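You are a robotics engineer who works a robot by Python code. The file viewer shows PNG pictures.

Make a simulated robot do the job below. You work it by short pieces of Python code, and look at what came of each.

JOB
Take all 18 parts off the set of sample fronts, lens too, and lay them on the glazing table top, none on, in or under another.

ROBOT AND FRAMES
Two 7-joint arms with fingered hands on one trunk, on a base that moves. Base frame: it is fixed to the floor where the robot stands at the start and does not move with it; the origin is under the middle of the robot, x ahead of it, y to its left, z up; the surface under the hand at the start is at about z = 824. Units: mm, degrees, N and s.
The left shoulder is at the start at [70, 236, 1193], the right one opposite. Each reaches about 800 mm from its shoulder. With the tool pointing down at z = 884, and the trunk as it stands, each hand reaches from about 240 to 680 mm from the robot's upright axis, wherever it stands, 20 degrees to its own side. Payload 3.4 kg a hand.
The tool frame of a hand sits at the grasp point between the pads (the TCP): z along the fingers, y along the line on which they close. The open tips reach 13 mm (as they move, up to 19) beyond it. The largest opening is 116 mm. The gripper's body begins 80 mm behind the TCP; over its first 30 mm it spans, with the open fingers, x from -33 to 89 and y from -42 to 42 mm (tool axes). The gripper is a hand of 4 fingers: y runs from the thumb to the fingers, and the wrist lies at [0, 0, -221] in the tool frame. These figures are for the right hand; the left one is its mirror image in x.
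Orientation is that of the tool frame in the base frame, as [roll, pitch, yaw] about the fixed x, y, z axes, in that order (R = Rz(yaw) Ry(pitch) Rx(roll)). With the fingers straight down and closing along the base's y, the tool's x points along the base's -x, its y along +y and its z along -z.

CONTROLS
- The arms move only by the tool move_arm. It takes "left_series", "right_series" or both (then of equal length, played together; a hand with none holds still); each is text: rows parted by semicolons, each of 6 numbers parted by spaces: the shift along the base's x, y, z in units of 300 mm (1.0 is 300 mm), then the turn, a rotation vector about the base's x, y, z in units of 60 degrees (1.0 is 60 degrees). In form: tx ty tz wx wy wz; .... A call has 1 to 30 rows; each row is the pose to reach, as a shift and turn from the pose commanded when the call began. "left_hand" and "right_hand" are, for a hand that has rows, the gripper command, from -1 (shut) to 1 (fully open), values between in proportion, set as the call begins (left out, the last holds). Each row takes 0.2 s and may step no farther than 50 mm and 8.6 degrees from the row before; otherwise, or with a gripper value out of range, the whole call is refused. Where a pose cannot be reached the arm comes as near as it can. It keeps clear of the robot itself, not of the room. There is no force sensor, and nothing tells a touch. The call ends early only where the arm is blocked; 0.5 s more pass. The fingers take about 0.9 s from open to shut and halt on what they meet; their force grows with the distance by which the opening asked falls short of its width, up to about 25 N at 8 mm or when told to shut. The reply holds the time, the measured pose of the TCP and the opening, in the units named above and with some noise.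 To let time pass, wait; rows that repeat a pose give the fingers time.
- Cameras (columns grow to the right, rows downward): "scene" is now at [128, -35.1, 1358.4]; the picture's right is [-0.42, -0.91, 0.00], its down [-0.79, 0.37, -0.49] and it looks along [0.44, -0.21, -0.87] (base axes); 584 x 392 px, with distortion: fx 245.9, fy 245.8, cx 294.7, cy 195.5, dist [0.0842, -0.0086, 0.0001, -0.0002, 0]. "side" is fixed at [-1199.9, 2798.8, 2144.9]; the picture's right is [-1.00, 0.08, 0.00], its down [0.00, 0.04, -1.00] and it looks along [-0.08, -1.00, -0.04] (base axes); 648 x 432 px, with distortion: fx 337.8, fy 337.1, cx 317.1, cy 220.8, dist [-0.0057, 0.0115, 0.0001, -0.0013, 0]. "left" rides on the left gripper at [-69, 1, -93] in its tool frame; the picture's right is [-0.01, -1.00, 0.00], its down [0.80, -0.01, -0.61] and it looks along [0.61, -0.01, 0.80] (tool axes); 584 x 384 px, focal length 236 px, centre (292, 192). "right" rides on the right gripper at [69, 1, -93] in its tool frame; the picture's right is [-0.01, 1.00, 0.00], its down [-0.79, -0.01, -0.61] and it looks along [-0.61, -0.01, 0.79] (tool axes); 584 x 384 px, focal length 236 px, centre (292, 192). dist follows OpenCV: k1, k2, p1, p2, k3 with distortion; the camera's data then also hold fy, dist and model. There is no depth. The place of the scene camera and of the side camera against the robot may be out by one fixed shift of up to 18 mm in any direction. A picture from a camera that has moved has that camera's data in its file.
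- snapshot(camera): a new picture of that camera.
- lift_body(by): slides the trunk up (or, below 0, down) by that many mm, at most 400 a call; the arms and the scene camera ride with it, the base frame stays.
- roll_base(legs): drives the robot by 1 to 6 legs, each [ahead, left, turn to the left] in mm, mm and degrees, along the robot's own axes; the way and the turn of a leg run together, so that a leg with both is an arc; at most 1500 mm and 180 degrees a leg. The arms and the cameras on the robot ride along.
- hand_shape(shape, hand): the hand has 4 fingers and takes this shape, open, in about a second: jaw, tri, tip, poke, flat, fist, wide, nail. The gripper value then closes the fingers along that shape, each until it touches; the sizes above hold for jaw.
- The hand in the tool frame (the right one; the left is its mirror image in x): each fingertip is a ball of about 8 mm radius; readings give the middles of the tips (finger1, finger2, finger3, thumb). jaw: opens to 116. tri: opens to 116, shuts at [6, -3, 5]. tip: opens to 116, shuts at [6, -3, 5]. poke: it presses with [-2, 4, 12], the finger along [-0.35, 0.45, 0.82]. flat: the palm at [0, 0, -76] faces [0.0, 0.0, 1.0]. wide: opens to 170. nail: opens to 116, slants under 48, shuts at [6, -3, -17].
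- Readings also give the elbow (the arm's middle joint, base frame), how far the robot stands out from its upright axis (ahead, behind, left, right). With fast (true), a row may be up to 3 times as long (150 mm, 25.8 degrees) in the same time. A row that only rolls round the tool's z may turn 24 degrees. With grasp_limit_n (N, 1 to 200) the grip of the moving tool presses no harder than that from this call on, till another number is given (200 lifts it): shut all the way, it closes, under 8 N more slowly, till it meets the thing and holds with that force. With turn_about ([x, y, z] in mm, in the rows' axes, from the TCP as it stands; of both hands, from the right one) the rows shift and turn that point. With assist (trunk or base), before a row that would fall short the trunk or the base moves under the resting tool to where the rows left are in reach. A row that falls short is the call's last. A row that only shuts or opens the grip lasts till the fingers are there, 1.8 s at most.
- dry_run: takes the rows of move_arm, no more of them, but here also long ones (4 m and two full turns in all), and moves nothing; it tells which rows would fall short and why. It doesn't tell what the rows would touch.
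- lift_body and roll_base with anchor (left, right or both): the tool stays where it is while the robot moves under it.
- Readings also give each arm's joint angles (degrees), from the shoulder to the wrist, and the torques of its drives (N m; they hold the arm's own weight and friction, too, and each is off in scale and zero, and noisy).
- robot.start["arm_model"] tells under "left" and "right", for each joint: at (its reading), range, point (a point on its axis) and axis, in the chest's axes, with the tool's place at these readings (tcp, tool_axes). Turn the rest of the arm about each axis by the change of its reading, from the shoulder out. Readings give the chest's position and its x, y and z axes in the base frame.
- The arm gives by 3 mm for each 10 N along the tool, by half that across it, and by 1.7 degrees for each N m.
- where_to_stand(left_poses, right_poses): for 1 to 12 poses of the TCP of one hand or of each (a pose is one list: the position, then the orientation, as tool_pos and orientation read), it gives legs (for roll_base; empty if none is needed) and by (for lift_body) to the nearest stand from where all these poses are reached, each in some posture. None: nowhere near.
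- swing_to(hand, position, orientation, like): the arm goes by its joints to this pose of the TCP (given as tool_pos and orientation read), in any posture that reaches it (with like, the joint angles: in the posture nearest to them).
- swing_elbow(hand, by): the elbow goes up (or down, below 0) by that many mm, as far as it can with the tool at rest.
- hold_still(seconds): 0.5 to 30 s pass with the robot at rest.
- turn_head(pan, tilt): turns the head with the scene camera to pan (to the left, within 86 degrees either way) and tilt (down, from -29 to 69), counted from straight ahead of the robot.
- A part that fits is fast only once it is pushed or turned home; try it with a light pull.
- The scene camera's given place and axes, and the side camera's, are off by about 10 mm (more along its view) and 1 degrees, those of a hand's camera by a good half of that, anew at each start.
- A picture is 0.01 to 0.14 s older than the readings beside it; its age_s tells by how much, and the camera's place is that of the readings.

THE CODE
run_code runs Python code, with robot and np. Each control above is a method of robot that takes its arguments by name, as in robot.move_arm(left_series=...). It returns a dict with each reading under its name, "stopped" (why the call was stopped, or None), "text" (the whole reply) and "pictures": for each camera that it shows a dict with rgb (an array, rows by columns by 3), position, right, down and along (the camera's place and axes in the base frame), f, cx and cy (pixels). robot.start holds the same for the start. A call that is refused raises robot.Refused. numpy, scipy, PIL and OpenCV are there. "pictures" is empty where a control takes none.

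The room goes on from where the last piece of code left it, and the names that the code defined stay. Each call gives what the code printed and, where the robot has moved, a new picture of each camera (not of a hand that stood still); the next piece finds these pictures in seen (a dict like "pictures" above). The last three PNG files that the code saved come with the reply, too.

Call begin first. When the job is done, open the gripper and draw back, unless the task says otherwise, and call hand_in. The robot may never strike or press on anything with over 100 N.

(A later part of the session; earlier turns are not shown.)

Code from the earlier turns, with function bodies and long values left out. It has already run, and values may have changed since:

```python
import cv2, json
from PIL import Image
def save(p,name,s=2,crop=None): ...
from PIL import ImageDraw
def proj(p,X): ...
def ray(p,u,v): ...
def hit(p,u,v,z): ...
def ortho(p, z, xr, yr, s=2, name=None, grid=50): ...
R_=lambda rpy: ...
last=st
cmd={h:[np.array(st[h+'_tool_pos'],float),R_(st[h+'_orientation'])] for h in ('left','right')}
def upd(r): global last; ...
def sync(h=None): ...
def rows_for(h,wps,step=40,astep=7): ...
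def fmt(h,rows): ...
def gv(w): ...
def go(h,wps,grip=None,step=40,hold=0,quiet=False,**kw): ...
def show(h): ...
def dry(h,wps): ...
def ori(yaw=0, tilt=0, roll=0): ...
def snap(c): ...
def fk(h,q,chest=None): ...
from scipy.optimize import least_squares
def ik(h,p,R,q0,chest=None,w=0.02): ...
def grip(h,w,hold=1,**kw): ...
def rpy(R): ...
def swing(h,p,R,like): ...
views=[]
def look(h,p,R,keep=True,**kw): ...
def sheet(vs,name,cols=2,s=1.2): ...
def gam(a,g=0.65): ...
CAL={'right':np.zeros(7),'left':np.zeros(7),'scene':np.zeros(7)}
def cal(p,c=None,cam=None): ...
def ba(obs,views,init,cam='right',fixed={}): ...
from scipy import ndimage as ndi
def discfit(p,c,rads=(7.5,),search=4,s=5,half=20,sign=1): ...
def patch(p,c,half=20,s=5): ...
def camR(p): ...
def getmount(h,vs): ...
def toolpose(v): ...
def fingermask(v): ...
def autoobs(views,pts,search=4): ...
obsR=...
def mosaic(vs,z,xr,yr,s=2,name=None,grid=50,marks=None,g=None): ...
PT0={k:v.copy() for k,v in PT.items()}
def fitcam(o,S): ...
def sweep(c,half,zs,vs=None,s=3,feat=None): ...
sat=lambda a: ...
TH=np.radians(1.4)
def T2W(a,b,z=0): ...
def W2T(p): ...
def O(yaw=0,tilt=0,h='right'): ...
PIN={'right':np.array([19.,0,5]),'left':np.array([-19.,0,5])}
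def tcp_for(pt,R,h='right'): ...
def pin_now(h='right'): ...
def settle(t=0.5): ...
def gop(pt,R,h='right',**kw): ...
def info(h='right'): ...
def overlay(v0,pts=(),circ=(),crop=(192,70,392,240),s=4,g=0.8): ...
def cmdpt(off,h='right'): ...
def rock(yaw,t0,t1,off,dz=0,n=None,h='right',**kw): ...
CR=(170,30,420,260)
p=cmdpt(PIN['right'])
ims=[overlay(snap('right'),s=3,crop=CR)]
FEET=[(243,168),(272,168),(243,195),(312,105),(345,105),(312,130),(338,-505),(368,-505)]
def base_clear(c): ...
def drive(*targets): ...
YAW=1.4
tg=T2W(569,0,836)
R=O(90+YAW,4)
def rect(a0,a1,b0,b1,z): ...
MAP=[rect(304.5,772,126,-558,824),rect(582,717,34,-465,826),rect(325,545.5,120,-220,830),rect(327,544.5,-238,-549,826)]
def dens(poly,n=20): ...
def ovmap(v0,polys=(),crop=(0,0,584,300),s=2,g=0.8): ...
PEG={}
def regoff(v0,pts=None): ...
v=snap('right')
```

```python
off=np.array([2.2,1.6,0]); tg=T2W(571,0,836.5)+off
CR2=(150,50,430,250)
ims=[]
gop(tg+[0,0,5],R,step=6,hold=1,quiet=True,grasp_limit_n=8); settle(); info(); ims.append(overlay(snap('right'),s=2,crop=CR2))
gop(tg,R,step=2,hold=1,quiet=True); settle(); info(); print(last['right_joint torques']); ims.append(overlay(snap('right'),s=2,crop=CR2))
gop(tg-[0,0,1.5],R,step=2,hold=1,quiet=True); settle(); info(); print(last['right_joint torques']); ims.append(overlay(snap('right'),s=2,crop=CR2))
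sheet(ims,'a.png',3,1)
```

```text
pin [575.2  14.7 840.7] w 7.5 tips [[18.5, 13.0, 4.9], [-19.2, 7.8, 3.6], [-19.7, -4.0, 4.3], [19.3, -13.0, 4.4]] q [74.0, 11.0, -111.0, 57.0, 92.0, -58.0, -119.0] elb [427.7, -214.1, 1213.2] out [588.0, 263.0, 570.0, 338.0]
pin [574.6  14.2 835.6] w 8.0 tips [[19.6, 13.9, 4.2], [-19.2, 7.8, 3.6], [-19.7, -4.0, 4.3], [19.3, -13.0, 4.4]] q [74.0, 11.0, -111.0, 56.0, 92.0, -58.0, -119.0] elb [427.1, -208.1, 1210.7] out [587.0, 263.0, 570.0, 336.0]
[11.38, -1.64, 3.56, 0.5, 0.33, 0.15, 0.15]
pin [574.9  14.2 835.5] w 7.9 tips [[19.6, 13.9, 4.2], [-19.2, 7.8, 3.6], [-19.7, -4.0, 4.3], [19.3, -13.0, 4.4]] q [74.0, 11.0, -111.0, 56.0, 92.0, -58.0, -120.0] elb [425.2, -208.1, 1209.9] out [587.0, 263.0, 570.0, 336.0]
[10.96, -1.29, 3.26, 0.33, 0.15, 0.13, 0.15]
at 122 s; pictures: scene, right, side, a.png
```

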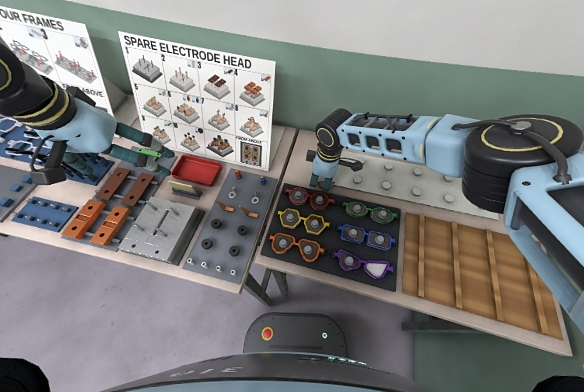

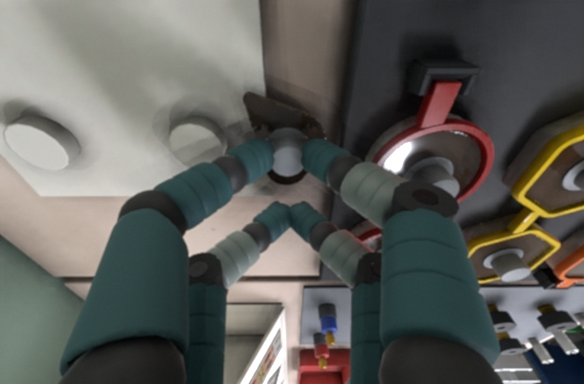

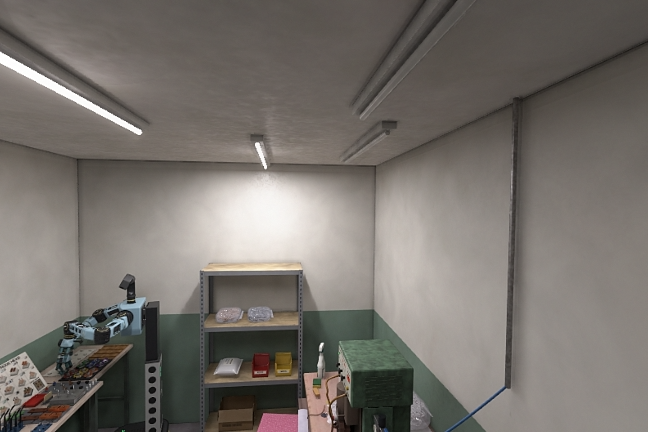

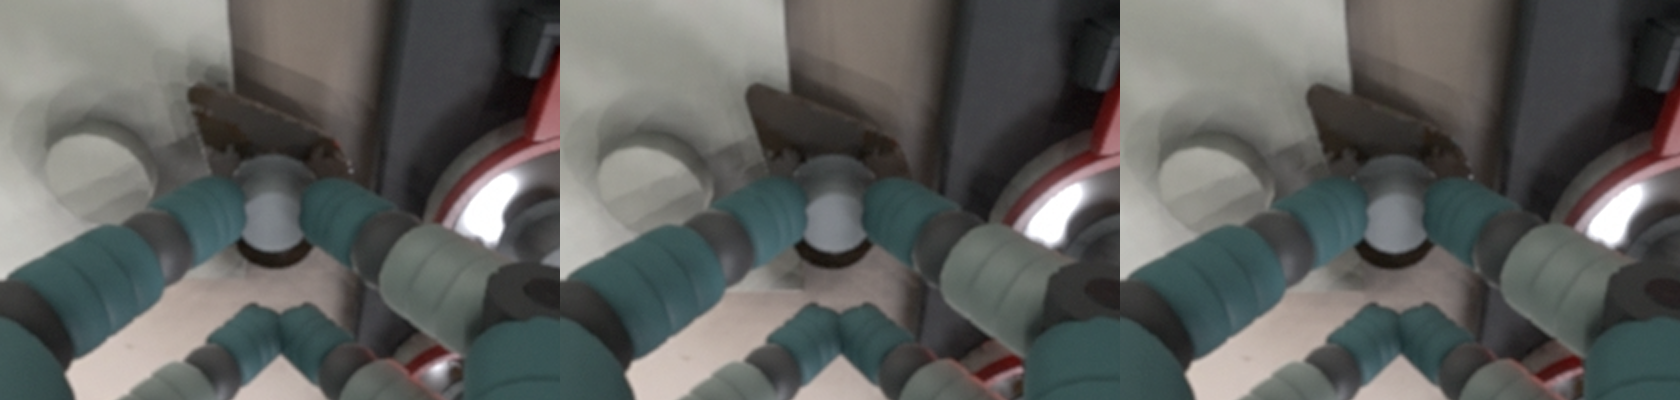

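```python
grip('right',22,hold=2); settle(); ims=[overlay(snap('right'),s=2,crop=CR2)]
gop(tg+[0,0,25],R,step=6,hold=1,quiet=True); settle(); v=snap('right'); ims.append(overlay(v,s=2,crop=CR2))
sheet(ims,'a.png',2,1.3)
vs=[]
vs.append(look('right',tcp_for(tg+[0,10,60],O(90,0)),O(90,0),keep=False,grip=1))
vs.append(look('right',tcp_for(tg+[10,0,60],O(20,0)),O(20,0),keep=False))
for v in vs:
    print(regoff(v)); 
    for z in (838,840,842): sc,cc,rr=discfit(cal(v),np.r_[tg[:2],z],(8,),6); print(z,sc,W2T(cc).round(1))
mosaic(vs[1:],826,(500,720),(-100,150),4,'b.png');
```

```text
11 right [572.8, 42.9, 899.3] q [  80.   11. -109.   61.   92.  -67. -114.] elb [431.8, -205.1, 1243.4] out [618.0, 263.0, 570.0, 333.0]
11 right [603.9, 21.9, 898.6] q [  81.   11. -110.   55.   95.  -66.  -50.] elb [431.8, -204.8, 1242.4] out [611.0, 263.0, 570.0, 337.0]
[('f0', [2.2, 1.6]), ('k0', [2.8, 1.8])]
838 0.9843559 [573.    1.4]
840 0.9826395 [573.   1.]
842 0.9793627 [5.73e+02 4.00e-01]
[('f0', [0.8, 0.4]), ('k0', [1.4, 0.4]), ('f1', [1.2, 0.0])]
838 0.978401 [571.8   1. ]
840 0.9799265 [571.4   0.8]
842 0.9808371 [571.    0.6]
at 129 s; pictures: scene, right, side, a.png, b.png
```

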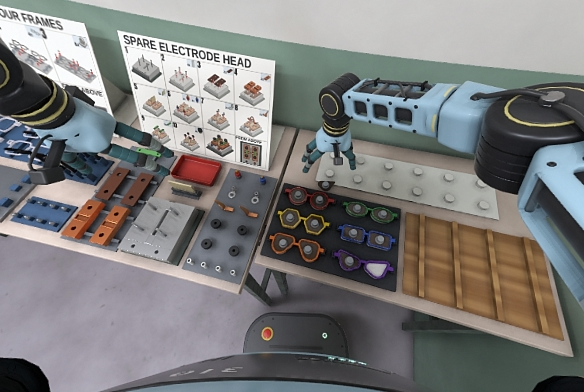

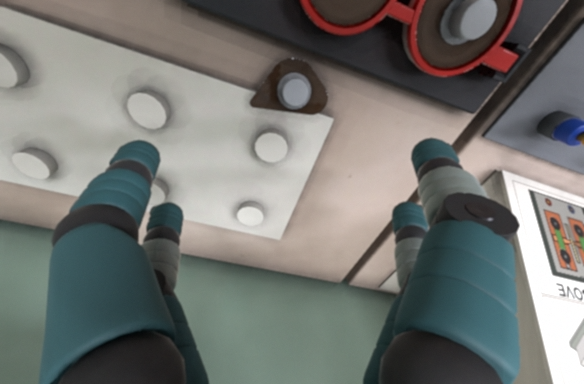

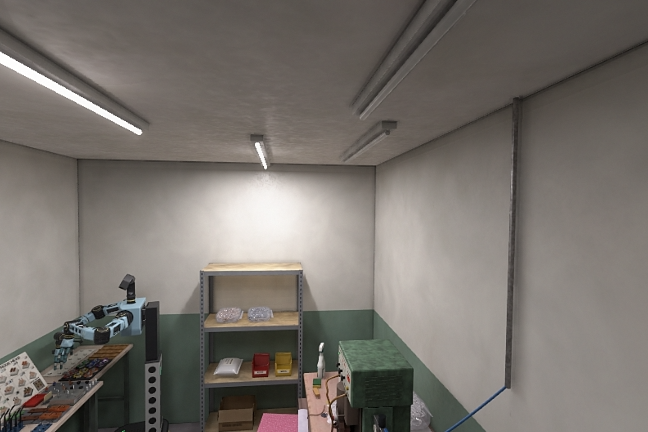

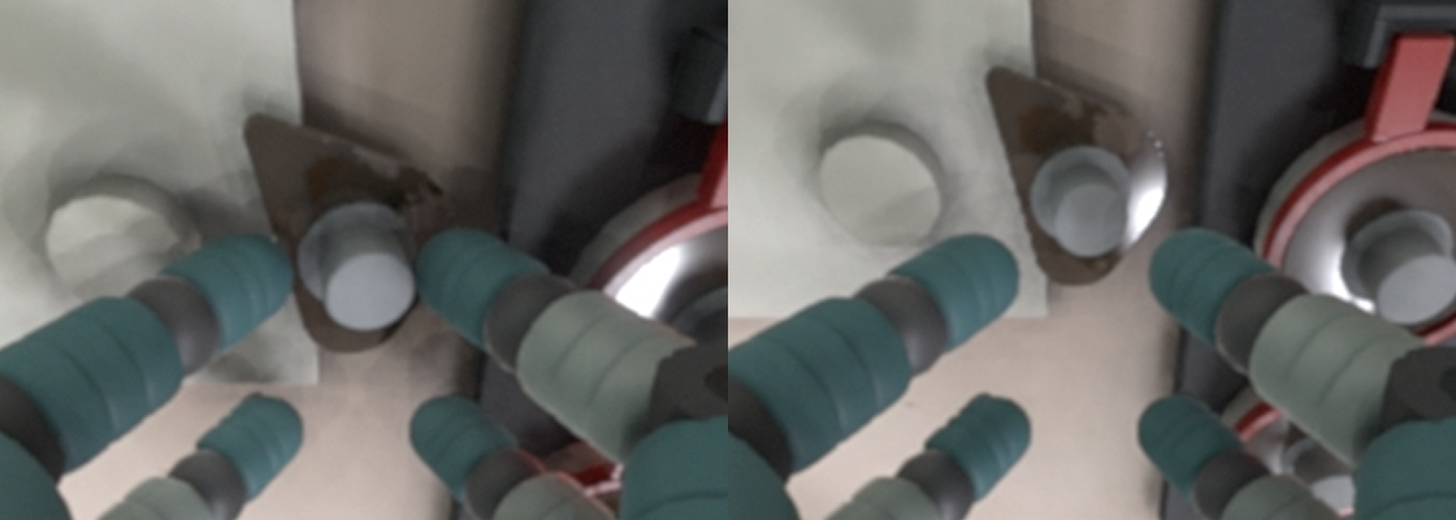

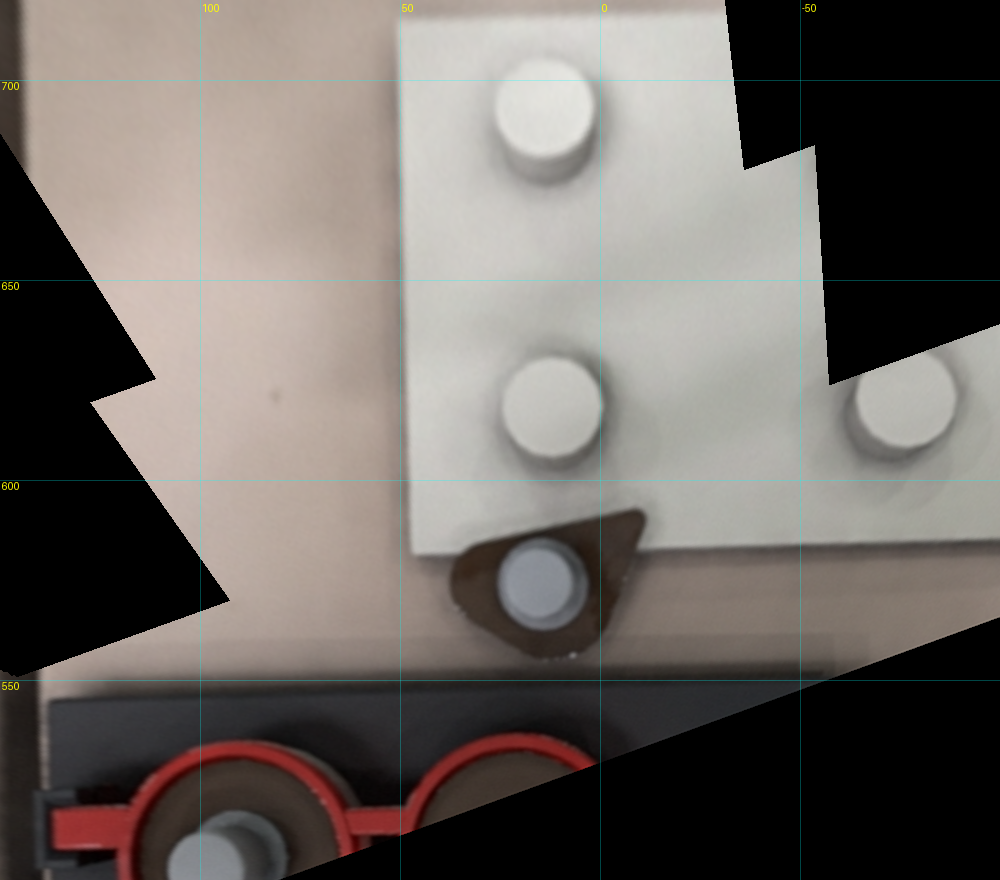

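```python
gop([500,-80,940],O(10,5),quiet=True)
drive((50,-90,24),(105,-82,24)); info()
def armpred(p,R,h='right'):
    q,e=ik(h,np.asarray(p,float),R,np.array(last[h+'_joint angles']),w=0.05); _,_,pts=fk(h,q); return q.round().tolist(),round(e,1),pts[3].round().tolist(),pts[5].round().tolist()
far=[]
for p,R in [([640,60,930],O(0,5)),([670,-60,930],O(0,5)),([680,-200,930],O(0,5)),([670,-330,930],O(-10,5)),([640,-400,940],O(-45,10)),([590,-420,940],O(-80,10))]:
    print(armpred(p,R))
```

```text
base [102.9, -81.1, 24.1] clear 32 R [579.0, -42.5, 946.9] L [348.8, 361.1, 1100.8]
pin [562.  -49.8 940.3] w 115.2 tips [[19.6, 66.2, 5.3], [-19.4, 65.7, 4.8], [-18.5, -66.5, 5.3], [17.6, -66.2, 4.2]] q [94.0, 40.0, -119.0, 105.0, 80.0, -62.0, -17.0] elb [528.4, -322.6, 1303.8] out [488.0, 263.0, 570.0, 466.0]
([85.0, 16.0, -112.0, 67.0, 90.0, -66.0, -12.0], np.float64(0.1), [523.0, -204.0, 1268.0], [621.0, 60.0, 1151.0])
([89.0, 37.0, -116.0, 83.0, 87.0, -62.0, -18.0], np.float64(0.0), [530.0, -305.0, 1286.0], [651.0, -60.0, 1151.0])
([93.0, 60.0, -121.0, 94.0, 85.0, -59.0, -30.0], np.float64(0.0), [494.0, -410.0, 1296.0], [661.0, -200.0, 1151.0])
([94.0, 80.0, -122.0, 97.0, 83.0, -59.0, -36.0], np.float64(0.0), [431.0, -483.0, 1292.0], [651.0, -327.0, 1151.0])
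([92.0, 93.0, -118.0, 105.0, 72.0, -64.0, -3.0], np.float64(0.1), [378.0, -517.0, 1289.0], [613.0, -373.0, 1158.0])
([91.0, 100.0, -117.0, 111.0, 70.0, -70.0, 31.0], np.float64(0.1), [350.0, -529.0, 1289.0], [583.0, -382.0, 1158.0])
at 135 s; pictures: scene, right, left, side
```

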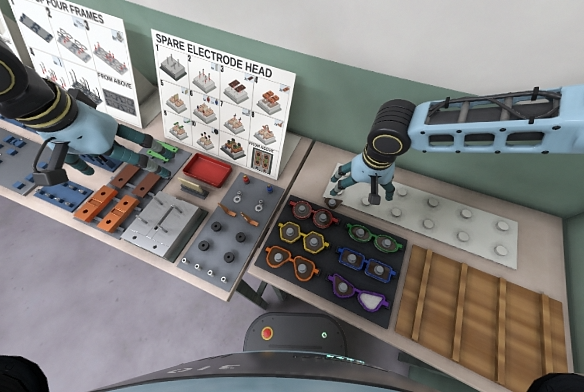

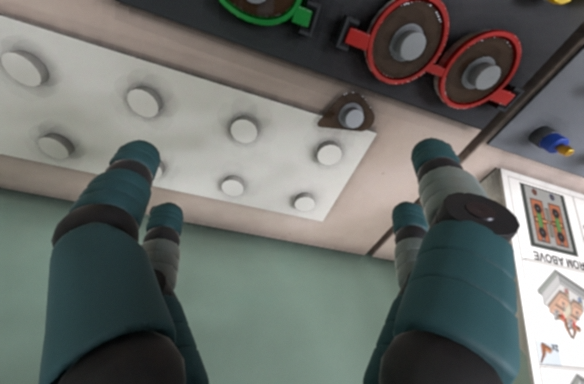

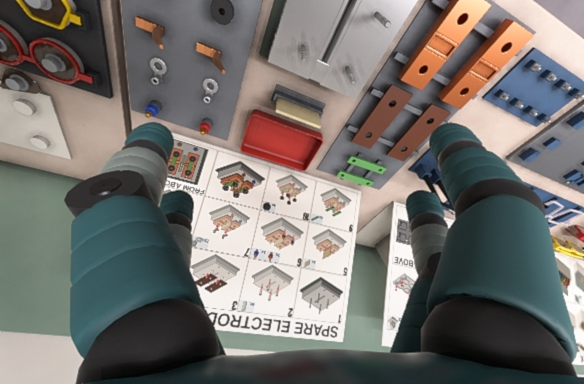

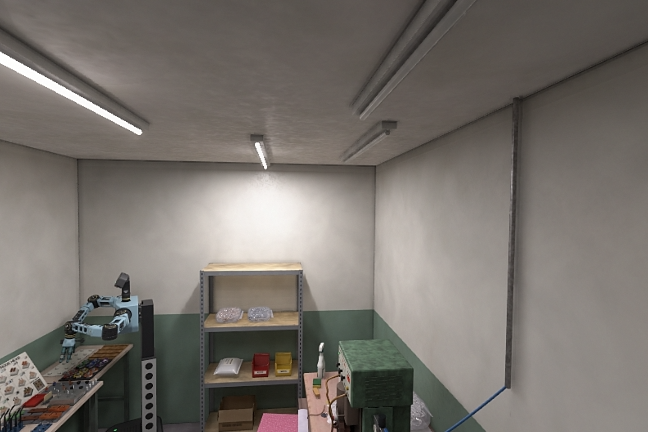

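```python
WA,WB=787.,-573.
HP=[(np.array([x,y,z]),r) for x,y,z,r in [(19,5,5,9),(19,-5,5,9),(-19,5,5,9),(-19,-5,5,9),(19,36,-40,14),(19,-36,-40,14),(-19,36,-40,14),(-19,-36,-40,14),(33,42,-85,0),(33,-42,-85,0),(-33,42,-85,0),(-33,-42,-85,0),(89,20,-80,0),(89,-20,-80,0),(89,20,-112,0),(89,-20,-112,0),(0,0,-150,42)]]
def clear(h,q,p,R,w=0):
    _,_,pts=fk(h,q); o={}
    def wc(X,r): t=W2T(X); return min(WA-t[0],t[1]-WB)-r
    o['elbow']=wc(pts[3],70); o['wrist']=wc(pts[5],62)
    o['tips']=min(wc(p+R.apply(c+[0,np.sign(c[1])*w/2,0]),r) for c,r in HP[:4]); o['hand']=min(wc(p+R.apply(c),r) for c,r in HP[4:])
    o['elbz']=pts[3][2]-70-860; o['camz']=min((p+R.apply(c))[2] for c,r in HP[12:16])-824
    return o
def check(h,wps,w=0):
    q=np.array(last[h+'_joint angles']); m={}; em=0
    for p,R in rows_for(h,[a[:2] for a in wps],50,12):
        q,e=ik(h,p,R,q,w=0.05); em=max(em,e)
        for k,v in clear(h,q,p,R,w).items(): m[k]=min(m.get(k,1e9),v)
    return {k:round(float(v)) for k,v in m.items()},round(float(em),1),q.round().tolist()
def safe(h,wps,w=0,tips=12,**kw):
    m,e,q=check(h,wps,w)
    assert m['elbow']>22 and m['wrist']>15 and m['hand']>10 and m['tips']>=tips and m['elbz']>20 and m['camz']>14 and e<3,(m,e,q)
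    return go(h,wps,**kw)
def look2(p,R,lst,**kw):
    safe('right',[(np.array(p,float),R)],w=116,hold=1,quiet=True,**kw); settle(); v=snap('right'); lst.append(v); info()
far=[]
look2([640,60,925],O(0,5),far); look2([670,-60,925],O(0,5),far); look2([680,-190,925],O(0,5),far)
r=upd(robot.swing_elbow(hand='right',by=-130)); info()
for p,R in [([670,-330,925],O(-10,5)),([640,-400,930],O(-45,10)),([590,-420,930],O(-80,10))]: print(check('right',[(np.array(p,float),R)],116))
```

```text
pin [623.6  57.8 918.1] w 115.2 tips [[19.6, 66.2, 5.3], [-19.4, 65.7, 4.8], [-18.5, -66.5, 5.3], [17.6, -66.2, 4.2]] q [84.0, 16.0, -111.0, 68.0, 88.0, -66.0, -12.0] elb [526.5, -205.9, 1264.1] out [608.0, 263.0, 570.0, 362.0]
pin [650.4 -60.6 916.8] w 115.2 tips [[19.6, 66.2, 5.3], [-19.4, 65.7, 4.8], [-18.5, -66.5, 5.3], [17.6, -66.2, 4.2]] q [90.0, 37.0, -118.0, 84.0, 88.0, -61.0, -16.0] elb [534.0, -305.8, 1283.9] out [586.0, 263.0, 569.0, 455.0]
pin [ 663.  -188.7  916.9] w 115.2 tips [[19.6, 66.2, 5.3], [-19.4, 65.7, 4.8], [-18.5, -66.5, 5.3], [17.6, -66.2, 4.2]] q [91.0, 59.0, -119.0, 94.0, 84.0, -59.0, -28.0] elb [498.9, -405.7, 1288.5] out [544.0, 263.0, 569.0, 529.0]
pin [ 662.6 -189.   916.7] w 115.2 tips [[19.6, 66.2, 5.3], [-19.4, 65.7, 4.8], [-18.5, -66.5, 5.3], [17.6, -66.2, 4.2]] q [33.0, 53.0, -42.0, 94.0, 56.0, -86.0, -38.0] elb [450.0, -410.6, 1163.1] out [543.0, 263.0, 569.0, 518.0]
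({'elbow': 3, 'wrist': 74, 'tips': 83, 'hand': 84, 'elbz': 251, 'camz': 173}, 0.0, [18.0, 77.0, -36.0, 97.0, 71.0, -71.0, -39.0])
({'elbow': -17, 'wrist': 81, 'tips': 81, 'hand': 86, 'elbz': 249, 'camz': 169}, 0.0, [10.0, 94.0, -41.0, 105.0, 74.0, -58.0, -1.0])
({'elbow': -17, 'wrist': 84, 'tips': 84, 'hand': 89, 'elbz': 244, 'camz': 169}, 0.0, [8.0, 102.0, -46.0, 111.0, 78.0, -56.0, 36.0])
at 144 s; pictures: scene, right, side
```

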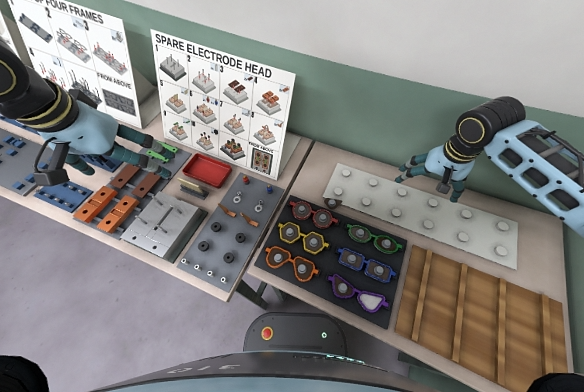

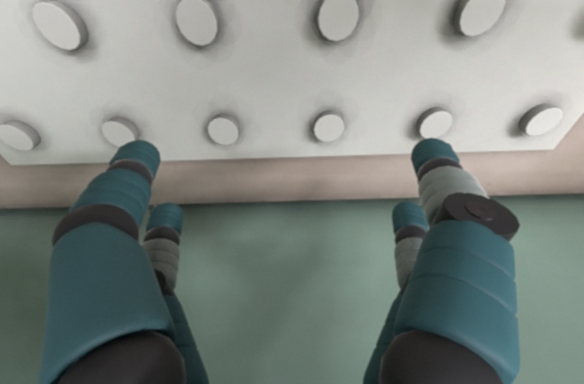

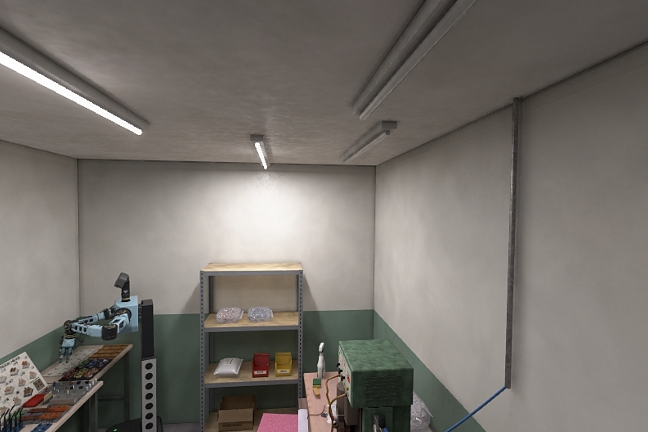

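```python
r=upd(robot.swing_elbow(hand='right',by=-85)); info()
L=[([670,-330,925],O(-10,5)),([640,-400,930],O(-45,10)),([590,-420,930],O(-80,10))]
for p,R in L: print(check('right',[(np.array(p,float),R)],116))
```

```text
pin [ 663.  -188.6  917.1] w 115.2 tips [[19.6, 66.2, 5.3], [-19.4, 65.7, 4.8], [-18.5, -66.5, 5.3], [17.6, -66.2, 4.2]] q [18.0, 28.0, -9.0, 94.0, 29.0, -103.0, -56.0] elb [405.5, -341.2, 1080.2] out [544.0, 263.0, 569.0, 429.0]
({'elbow': 85, 'wrist': 74, 'tips': 83, 'hand': 84, 'elbz': 151, 'camz': 173}, 0.0, [2.0, 37.0, 11.0, 97.0, 35.0, -101.0, -61.0])
({'elbow': 86, 'wrist': 81, 'tips': 81, 'hand': 86, 'elbz': 142, 'camz': 169}, 0.0, [-7.0, 31.0, 26.0, 105.0, 25.0, -103.0, -37.0])
({'elbow': 113, 'wrist': 84, 'tips': 84, 'hand': 89, 'elbz': 123, 'camz': 169}, 0.0, [-9.0, 22.0, 33.0, 111.0, 15.0, -111.0, -12.0])
at 145 s; pictures: scene, side
```

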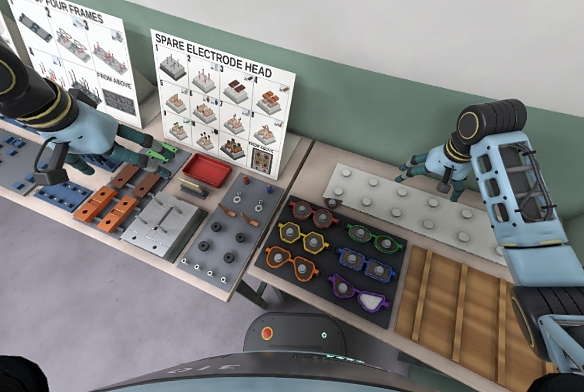

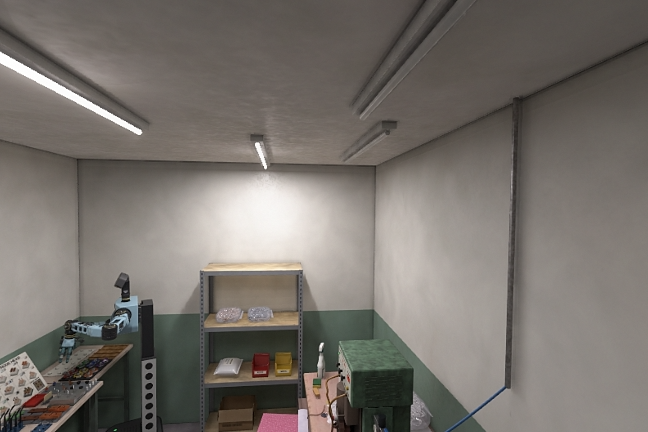

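```python
def safe(h,wps,w=0,tips=12,chunk=4,hold=0,quiet=True,grip=None,**kw):
    m,e,q=check(h,wps,w)
    ok=lambda m,e: m['elbow']>22 and m['wrist']>15 and m['hand']>10 and m['tips']>=tips and m['elbz']>20 and m['camz']>12 and e<3
    assert ok(m,e),(m,e,q)
    rows=rows_for(h,wps)
    if m['elbow']>110: chunk=30
    while rows:
        part,rows=rows[:chunk],rows[chunk:]
        if chunk<30:
            m,e,q=check(h,part,w); assert ok(m,e),(m,e,q)
        r=go(h,[(p,R,50) for p,R in part],hold=0 if rows else hold,quiet=True,grip=grip,**kw)
        if np.linalg.norm(cmd[h][0]-part[-1][0])>1e-6: raise RuntimeError('move fell short')
    return r
for p,R in L: look2(p,R,far)
look2([660,-420,925],O(-45,12),far)
look2([600,-310,920],O(-70,0),far)
sheet(far[:2]+far[3:7],'a.png',2,1.2)
```

```text
pin [ 654.7 -326.7  916.4] w 115.2 tips [[19.6, 66.2, 5.3], [-19.4, 65.7, 4.8], [-18.5, -66.5, 5.3], [17.6, -66.2, 4.2]] q [2.0, 39.0, 10.0, 97.0, 36.0, -100.0, -60.0] elb [363.6, -417.2, 1095.2] out [488.0, 263.0, 568.0, 537.0]
pin [ 629.5 -386.7  920.4] w 115.2 tips [[19.6, 66.2, 5.3], [-19.4, 65.7, 4.8], [-18.5, -66.5, 5.3], [17.6, -66.2, 4.2]] q [-8.0, 33.0, 25.0, 104.0, 27.0, -102.0, -36.0] elb [321.2, -416.6, 1076.4] out [447.0, 263.0, 568.0, 564.0]
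pin [ 587.7 -400.9  920.4] w 115.2 tips [[19.6, 66.2, 5.3], [-19.4, 65.7, 4.8], [-18.5, -66.5, 5.3], [17.6, -66.2, 4.2]] q [-10.0, 24.0, 32.0, 111.0, 17.0, -111.0, -9.0] elb [292.6, -392.0, 1055.1] out [439.0, 263.0, 568.0, 553.0]
pin [ 647.4 -408.   914.1] w 115.2 tips [[19.6, 66.2, 5.3], [-19.4, 65.7, 4.8], [-18.5, -66.5, 5.3], [17.6, -66.2, 4.2]] q [-7.0, 35.0, 24.0, 100.0, 26.0, -98.0, -37.0] elb [327.6, -426.8, 1085.3] out [455.0, 263.0, 568.0, 590.0]
pin [ 592.6 -291.2  914.6] w 115.2 tips [[19.6, 66.2, 5.3], [-19.4, 65.7, 4.8], [-18.5, -66.5, 5.3], [17.6, -66.2, 4.2]] q [-3.0, 20.0, 21.0, 110.0, 21.0, -113.0, -9.0] elb [315.3, -354.8, 1043.5] out [442.0, 263.0, 569.0, 453.0]
at 158 s; pictures: scene, right, side, a.png
```

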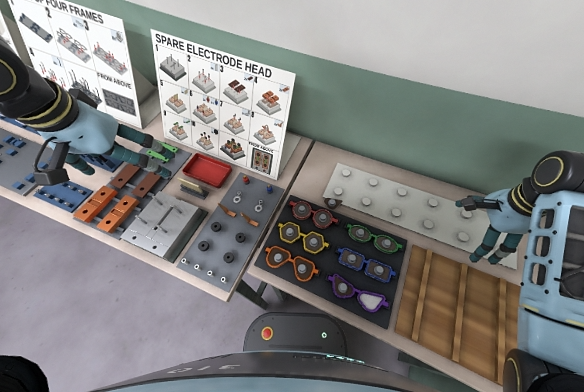

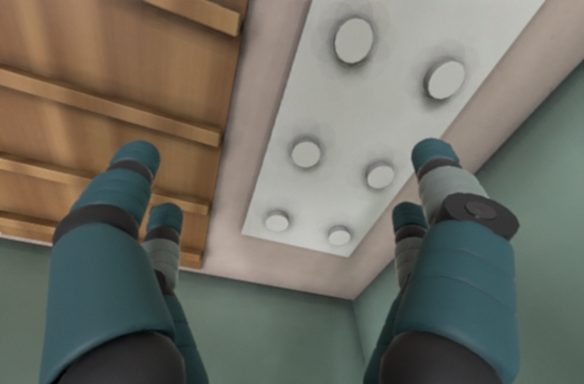

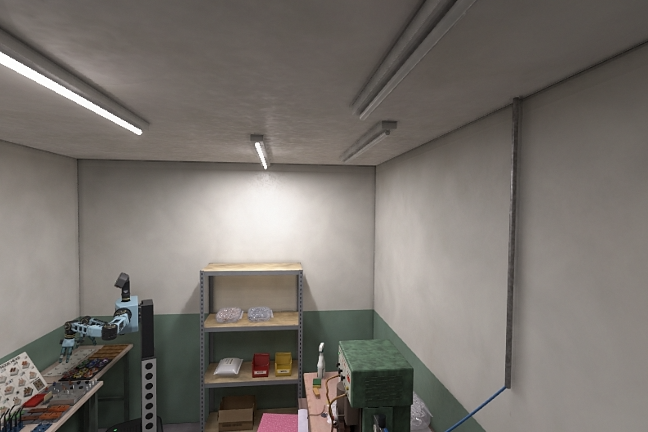

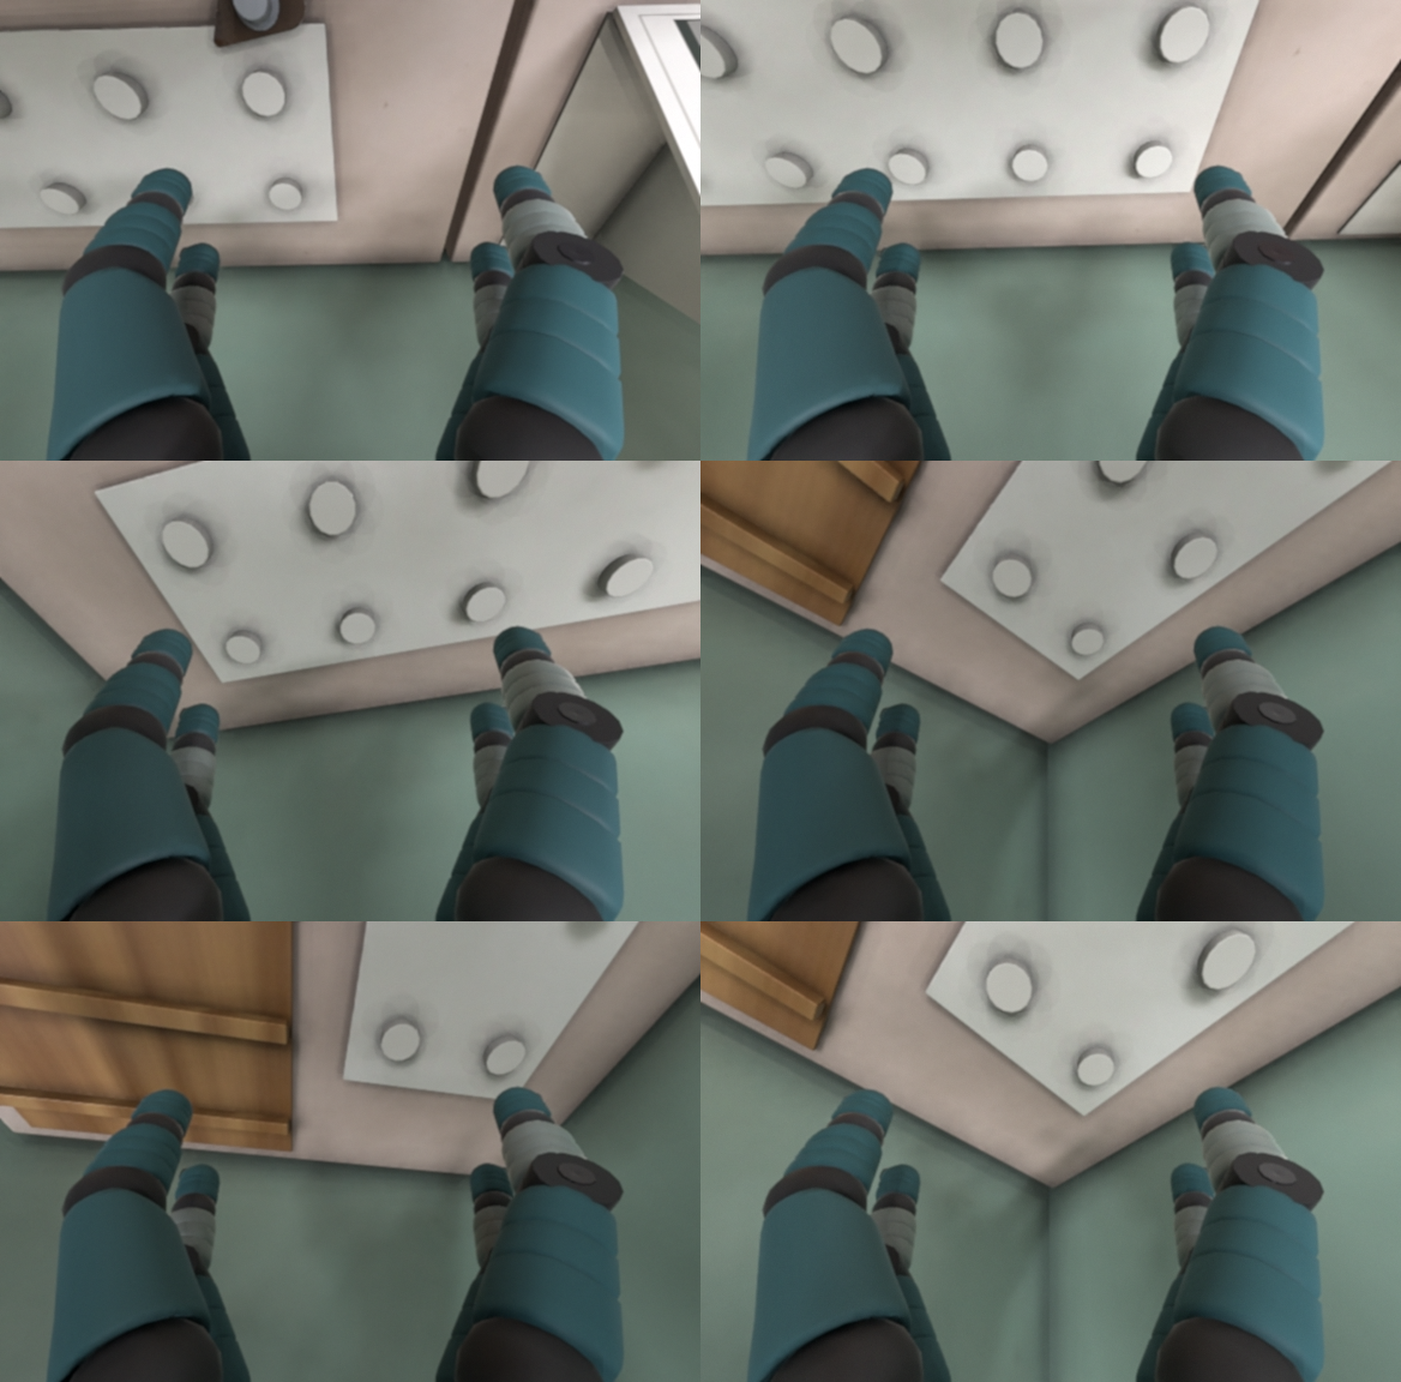

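```python
allv=views+far
def ba2(obs,vs,init):
    names=sorted({o[1] for o in obs}); vi=sorted({o[0] for o in obs})
    x0=np.r_[CAL['right'],np.zeros(6*len(vi)),np.concatenate([init[n] for n in names])]
    def f(x):
        c=x[:7]; dv=x[7:7+6*len(vi)].reshape(-1,6); P=dict(zip(names,x[7+6*len(vi):].reshape(-1,3)))
        V={i:cal(vs[i],c+np.r_[dv[j],0]) for j,i in enumerate(vi)}
        e=np.concatenate([proj(V[i],P[k])-uv for i,k,uv in obs])/0.3
        zp=np.array([P[k][2] for k in names if k[0] in 'fk']); zk=np.array([P[k][2] for k in names if k[1] in 'LR'])
        return np.r_[e,c[:3]/5,c[3:6]/0.8,c[6]/0.3,(dv/np.array([.8,.8,.8,.15,.15,.15])).ravel(),(zp-zp.mean())/.2,(zk-zk.mean())/.2]
    s=least_squares(f,x0,loss='soft_l1'); x=s.x
    return x[:7],dict(zip(names,x[7+6*len(vi):].reshape(-1,3))),dict(zip(vi,x[7:7+6*len(vi)].reshape(-1,6))),s.fun[:2*len(obs)]*.3
o=autoobs(far,PEG,5); obsA=obsR+[(a[0]+len(views),a[1],a[2]) for a in o]
ini=dict(PT0); ini.update(PEG)
c,PTa,DV,e=ba2(obsA,allv,ini); print(c.round(2),np.sqrt((e**2).mean()))
for k,v in PTa.items(): print(k,W2T(v).round(1),v[2].round(1),end=' | ')
print(); print({i:d[:3].round(1).tolist() for i,d in DV.items()})
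CAL['right']=c
VC={i:cal(allv[i],c+np.r_[DV[i],0]) for i in DV}
def edge(kind,pos,rng,z,span=6,vs=None):
    # edge at a=pos (kind 'a') for b in rng, or b=pos for a in rng
    out=[]
    for i,v in (vs or VC).items():
        d=np.arange(-span,span,.2); t=np.linspace(rng[0],rng[1],15); D,Tt=np.meshgrid(pos+d,t)
        A,B=(D,Tt) if kind=='a' else (Tt,D)
        X=np.stack([A*np.cos(TH)-B*np.sin(TH),A*np.sin(TH)+B*np.cos(TH),A*0+z],-1); u=proj(v,X)
        if not np.isfinite(u).all() or u.min()<1 or u[...,0].max()>582 or u[...,1].max()>382: continue
        if fingermask(v)[u[...,1].astype(int),u[...,0].astype(int)].any(): continue
        if np.linalg.norm(X[7,0]-v['position'])>290: continue
        pr=cv2.remap(v['rgb'].astype(np.float32),u[...,0].astype(np.float32),u[...,1].astype(np.float32),cv2.INTER_CUBIC).mean(0)
        g=np.linalg.norm(np.gradient(ndi.gaussian_filter1d(pr,2,axis=0),axis=0),axis=1); j=g[3:-3].argmax()+3
        cp=W2T(v['position']); sl=((pos-cp[0 if kind=='a' else 1])/(v['position'][2]-z))
        out.append((i,round(pos+d[j],1),round(sl,2)))
    return out
for nm,a in dict(whiteN1=('a',582,(-30,-60),827),whiteN2=('a',582,(-280,-320),827),whiteN3=('a',582,(-420,-450),827),whiteF1=('a',717,(-30,-60),827),whiteF3=('a',717,(-370,-410),827),whiteL=('b',34,(620,680),827),whiteR=('b',-465,(620,680),827),
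  dark=('a',547,(-100,-160),830),darkL=('a',547,(50,100),830),rack1=('a',544,(-295,-335),827),rack3=('a',544,(-460,-500),827),backL=('a',772,(40,90),824),backM=('a',772,(-170,-230),824),backR=('a',772,(-470,-530),824),left=('b',126,(600,680),824),nb=('b',139,(600,680),824),right=('b',-558,(580,640),824),right2=('b',-558,(700,750),824)).items(): print(nm,edge(*a))
```

```text
[ 0.47 -3.4   0.96 -0.05  0.79 -0.11  0.07] 0.11659395023740327
bL [435.6 -99.8] 854.2 | bR [ 435.6 -167.5] 854.1 | f0 [613.9  -3.8] 833.3 | f1 [614.  -88.3] 833.3 | f2 [ 614.3 -173.1] 833.3 | f3 [ 614.3 -258. ] 833.4 | f4 [ 614.3 -342.9] 833.4 | f5 [ 614.3 -427.8] 833.3 | gL [509.5 -99.2] 854.1 | gR [ 509.5 -168. ] 854.1 | k0 [685.8  -3.5] 833.5 | k1 [685.9 -88.2] 833.4 | k2 [ 686.  -173.1] 833.4 | k3 [ 686.2 -258.1] 833.3 | k4 [ 686. -343.] 833.4 | k5 [ 686.  -427.7] 833.4 | oL [361.7  71.3] 854.1 | oR [361.7   5.1] 854.1 | pL [ 361.7 -100.4] 854.1 | pR [ 361.8 -166.5] 854.1 | rL [509.3  69.3] 854.1 | rR [509.3   6.4] 854.1 | yL [435.6  72.7] 854.1 | yR [435.8   3.7] 854.1 | 
{0: [-0.2, -0.6, -1.1], 1: [0.2, 0.0, 0.5], 2: [-0.1, 0.2, 0.6], 3: [-0.1, 0.7, 0.3], 4: [-0.4, 0.4, -0.5], 5: [-0.7, 0.1, -0.9], 6: [-0.2, 0.3, -1.1], 7: [0.2, -0.1, 0.5], 8: [0.3, 0.4, 0.1], 9: [-0.4, -0.7, -0.7], 10: [1.0, 0.5, 0.7], 11: [0.5, -0.2, -0.1], 12: [-0.7, -0.8, -0.1], 13: [0.0, 0.1, -0.1], 14: [0.3, -1.0, -0.1], 15: [0.0, 0.3, -0.1], 16: [0.2, 0.1, 0.2], 17: [-0.1, 0.1, 0.4], 18: [0.2, -0.4, 1.5]}
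whiteN1 [(5, np.float64(580.6), np.float64(0.67)), (6, np.float64(581.2), np.float64(0.48)), (9, np.float64(580.2), np.float64(0.78)), (10, np.float64(580.2), np.float64(0.91)), (11, np.float64(582.2), np.float64(0.1))]
whiteN2 [(7, np.float64(581.2), np.float64(0.47)), (8, np.float64(581.0), np.float64(0.49)), (18, np.float64(582.4), np.float64(0.06))]
whiteN3 [(15, np.float64(582.4), np.float64(0.04)), (16, np.float64(582.2), np.float64(0.07)), (18, np.float64(582.0), np.float64(0.06))]
whiteF1 [(12, np.float64(715.8), np.float64(0.71))]
whiteF3 [(14, np.float64(716.0), np.float64(0.72)), (16, np.float64(715.8), np.float64(0.83)), (17, np.float64(715.8), np.float64(0.75))]
whiteL [(11, np.float64(34.0), np.float64(-0.06)), (12, np.float64(31.8), np.float64(0.59))]
whiteR [(15, np.float64(-463.6), np.float64(-0.63)), (16, np.float64(-463.4), np.float64(-0.65)), (17, np.float64(-463.6), np.float64(-0.55))]
dark [(0, np.float64(546.8), np.float64(0.76)), (4, np.float64(547.6), np.float64(0.42)), (6, np.float64(547.8), np.float64(0.32)), (10, np.float64(547.2), np.float64(0.75))]
darkL [(1, np.float64(546.8), np.float64(0.74)), (3, np.float64(547.2), np.float64(0.77))]
rack1 [(6, np.float64(544.4), np.float64(0.3)), (7, np.float64(544.8), np.float64(0.3)), (8, np.float64(544.2), np.float64(0.34)), (18, np.float64(547.0), np.float64(-0.15))]
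rack3 [(15, np.float64(547.2), np.float64(-0.17)), (16, np.float64(546.6), np.float64(-0.14))]
backL [(11, np.float64(773.4), np.float64(1.13))]
backM [(13, np.float64(774.4), np.float64(0.95))]
backR [(17, np.float64(773.6), np.float64(1.06))]
left [(11, np.float64(130.8), np.float64(0.44))]
nb []
right [(16, np.float64(-558.8), np.float64(-1.15))]
right2 []
at 158 s; pictures: none, as the robot has not moved
```

```python
PT1=PTa; PEG={k:v for k,v in PTa.items() if k[0] in 'fk'}; KN={k:v for k,v in PTa.items() if k[1] in 'LR'}
rows=[];rhs=[]
for i,(u,v_) in {15:(290,290),17:(291,300),18:(358,335),8:(315,324),9:(288,366),7:(189,300)}.items():
    v=VC[i]; g=ndi.gaussian_filter(v['rgb'].astype(float).mean(2),(3,1.2)); j=g[v_,u-8:u+9].argmin()+u-8
    d=ray(v,j,v_); dt=W2T(d); dt/=np.linalg.norm(dt); n=np.array([-dt[1],dt[0]]); rows.append(n); rhs.append(n@W2T(v['position'])); print(i,j,dt.round(2))
sol=np.linalg.lstsq(np.array(rows),np.array(rhs),rcond=None)[0]; print('corner',sol,(np.array(rows)@sol-rhs).round(1))
def tortho(v,z,ar,br,s=4):
    A,B=np.meshgrid(ar[1]-np.arange(int((ar[1]-ar[0])*s))/s,br[1]-np.arange(int((br[1]-br[0])*s))/s,indexing='ij')
    X=np.stack([A*np.cos(TH)-B*np.sin(TH),A*np.sin(TH)+B*np.cos(TH),A*0+z],-1); u=np.nan_to_num(proj(v,X),nan=-100).astype(np.float32)
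    return cv2.remap(v['rgb'],u[...,0],u[...,1],cv2.INTER_CUBIC)
def tgrid(im,ar,br,s=4,step=10,polys=()):
    I=Image.fromarray(np.ascontiguousarray(im)); D=ImageDraw.Draw(I,'RGBA')
    if step:
        for a in np.arange(np.ceil(ar[0]/step)*step,ar[1],step): D.line([(0,(ar[1]-a)*s),(I.width,(ar[1]-a)*s)],fill=(0,255,255,50)); D.text((1,(ar[1]-a)*s),str(int(a)),fill=(255,255,0))
        for b in np.arange(np.ceil(br[0]/step)*step,br[1],step): D.line([((br[1]-b)*s,0),((br[1]-b)*s,I.height)],fill=(0,255,255,50)); D.text(((br[1]-b)*s+1,1),str(int(b)),fill=(255,255,0))
    for P in polys:
        q=[((br[1]-b)*s,(ar[1]-a)*s) for a,b in np.array(P)[:,:2]]; D.line(q+q[:1],fill=(255,0,255,255))
    return np.array(I)
best={'p':0,'o':1,'b':10,'y':10,'g':6,'r':5}; best.update(g=4)
HUE={'r':(0,6),'o':(12,5),'y':(27,7),'g':(65,15),'b':(112,8),'p':(137,10)}
def cmask(im,c):
    h=cv2.cvtColor(im,cv2.COLOR_RGB2HSV).astype(int); d=np.abs((h[...,0]-HUE[c][0]+90)%180-90)
    return ((d<=HUE[c][1])&(h[...,1]>(135 if c in 'oy' else 95))&(h[...,2]>(90 if c in 'oy' else 35))).astype(np.uint8)
FC={c:(W2T(KN[c+'L'])+W2T(KN[c+'R']))/2 for c in 'roygbp'}
tiles=[];FO={};LO={}
for c in 'roygbp':
    ar=(FC[c][0]-35,FC[c][0]+35); br=(FC[c][1]-85,FC[c][1]+85)
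    im=tortho(VC[best[c]],842,ar,br); m=cv2.morphologyEx(cmask(im,c),cv2.MORPH_CLOSE,np.ones((7,7)))
    cs,hi=cv2.findContours(m,cv2.RETR_CCOMP,cv2.CHAIN_APPROX_NONE)
    cs=sorted(cs,key=lambda k:-cv2.contourArea(k))[:3]
    P=[np.c_[35-k[:,0,1]/4,85-k[:,0,0]/4] for k in cs]
    print(c,FC[c].round(1),[(p.min(0).round(1).tolist(),p.max(0).round(1).tolist()) for p in P])
    FO[c]=P
    tiles.append(tgrid(gam(im,.8),(-35,35),(-85,85),polys=P))
sheet(tiles,'a.png',2,1)
save(tgrid(tortho(VC[11],821.5,(560,800),(0,180),3),(560,800),(0,180),3),'b.png',1)
```

```text
15 287 [ 0.68 -0.74]
17 288 [ 0.68 -0.73]
18 357 [ 0.55 -0.84]
8 314 [ 0.71 -0.71]
9 285 [ 0.6 -0.8]
7 185 [ 0.71 -0.7 ]
corner [ 775.96862603 -570.85915118] [ 0.7  0.4 -0.3 -0.2  0.1 -0.7]
r [509.3  37.8] [([-27.5, -73.8], [28.5, 74.0]), ([-22.5, 9.2], [21.8, 53.5]), ([-22.8, -53.5], [22.2, -9.2])]
o [361.7  38.2] [([-27.5, -73.2], [25.8, 73.0]), ([-23.5, -58.0], [21.5, -9.2]), ([-23.8, 9.2], [20.8, 58.5])]
y [435.7  38.2] [([-27.8, -73.0], [27.8, 73.8]), ([-23.8, -59.5], [23.0, -8.2])]
g [ 509.5 -133.6] [([-21.8, -73.0], [22.2, 73.5]), ([-18.0, 9.2], [17.0, 60.0]), ([-17.0, -59.5], [17.0, -9.0])]
b [ 435.6 -133.6] [([-21.5, -74.0], [22.0, 74.0]), ([-16.5, 8.8], [16.2, 58.8])]
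p [ 361.8 -133.4] [([-23.8, -73.8], [24.8, 74.0]), ([-18.8, 9.2], [18.8, 58.5]), ([-19.2, -58.2], [18.5, -9.0])]
Traceback (most recent call last):
  File "code35", line 36, in <module>
    sheet(tiles,'a.png',2,1)
    ~~~~~^^^^^^^^^^^^^^^^^^^
  File "code11", line 18, in sheet
    save(np.vstack([np.hstack(a[i:i+cols]) for i in range(0,len(a),cols)]),name,s)
                    ~~~~~~~~~^^^^^^^^^^^^^
ValueError: all the input array dimensions except for the concatenation axis must match exactly, but along dimension 0, the array at index 0 has size 280 and the array at index 1 has size 279
at 158 s; pictures: none, as the robot has not moved
```

```python
def tortho(v,z,ar,br,s=4):
    A,B=np.meshgrid(ar[1]-np.arange(round((ar[1]-ar[0])*s))/s,br[1]-np.arange(round((br[1]-br[0])*s))/s,indexing='ij')
    X=np.stack([A*np.cos(TH)-B*np.sin(TH),A*np.sin(TH)+B*np.cos(TH),A*0+z],-1); u=np.nan_to_num(proj(v,X),nan=-100).astype(np.float32)
    return cv2.remap(v['rgb'],u[...,0],u[...,1],cv2.INTER_CUBIC)
WA,WB=778.,-570.
wv=[]
look2([640,-250,960],O(0,35),wv)
look2([690,-250,1030],O(0,55),wv)
print(check('right',[(np.array([690,-250,1200.]),O(0,45))],116))
look2([690,-250,1200],O(0,45),wv)
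look2([680,-380,1200],O(-35,45),wv)
sheet(wv,'a.png',2,1)
save(tgrid(tortho(VC[11],821.5,(560,800),(0,180),3),(560,800),(0,180),3),'b.png',1)
```

```text
pin [ 627.7 -249.4  943.6] w 115.2 tips [[19.6, 66.2, 5.3], [-19.4, 65.7, 4.8], [-18.5, -66.5, 5.3], [17.6, -66.2, 4.2]] q [-21.0, 38.0, 5.0, 129.0, 14.0, -78.0, -46.0] elb [284.6, -445.1, 1094.7] out [483.0, 263.0, 569.0, 480.0]
pin [ 685.2 -250.4 1011.1] w 115.2 tips [[19.6, 66.2, 5.3], [-19.4, 65.7, 4.8], [-18.5, -66.5, 5.3], [17.6, -66.2, 4.2]] q [-21.0, 38.0, 7.0, 132.0, 2.0, -67.0, -43.0] elb [284.4, -445.8, 1089.5] out [525.0, 263.0, 569.0, 481.0]
({'elbow': 43, 'wrist': 189, 'tips': 67, 'hand': 94, 'elbz': 169, 'camz': 227}, 0.0, [16.0, 51.0, 10.0, 134.0, 35.0, -106.0, -48.0])
pin [ 682.1 -249.7 1181.4] w 115.2 tips [[19.6, 66.2, 5.3], [-19.4, 65.7, 4.8], [-18.5, -66.5, 5.3], [17.6, -66.2, 4.2]] q [15.0, 52.0, 10.0, 134.0, 36.0, -106.0, -47.0] elb [414.7, -442.5, 1148.1] out [527.0, 263.0, 569.0, 531.0]
Traceback (most recent call last):
  File "code36", line 12, in <module>
    look2([680,-380,1200],O(-35,45),wv)
    ~~~~~^^^^^^^^^^^^^^^^^^^^^^^^^^^^^^
  File "code31", line 22, in look2
    safe('right',[(np.array(p,float),R)],w=116,hold=1,quiet=True,**kw); settle(); v=snap('right'); lst.append(v); info()
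    ~~~~^^^^^^^^^^^^^^^^^^^^^^^^^^^^^^^^^^^^^^^^^^^^^^^^^^^^^^^^^^^^^^
  File "code33", line 5, in safe
    assert ok(m,e),(m,e,q)
           ~~^^^^^
AssertionError: ({'elbow': 9, 'wrist': 172, 'tips': 47, 'hand': 84, 'elbz': 220, 'camz': 370}, 0.1, [2.0, 62.0, 22.0, 130.0, 30.0, -115.0, -26.0])
at 167 s; pictures: scene, right, side
```

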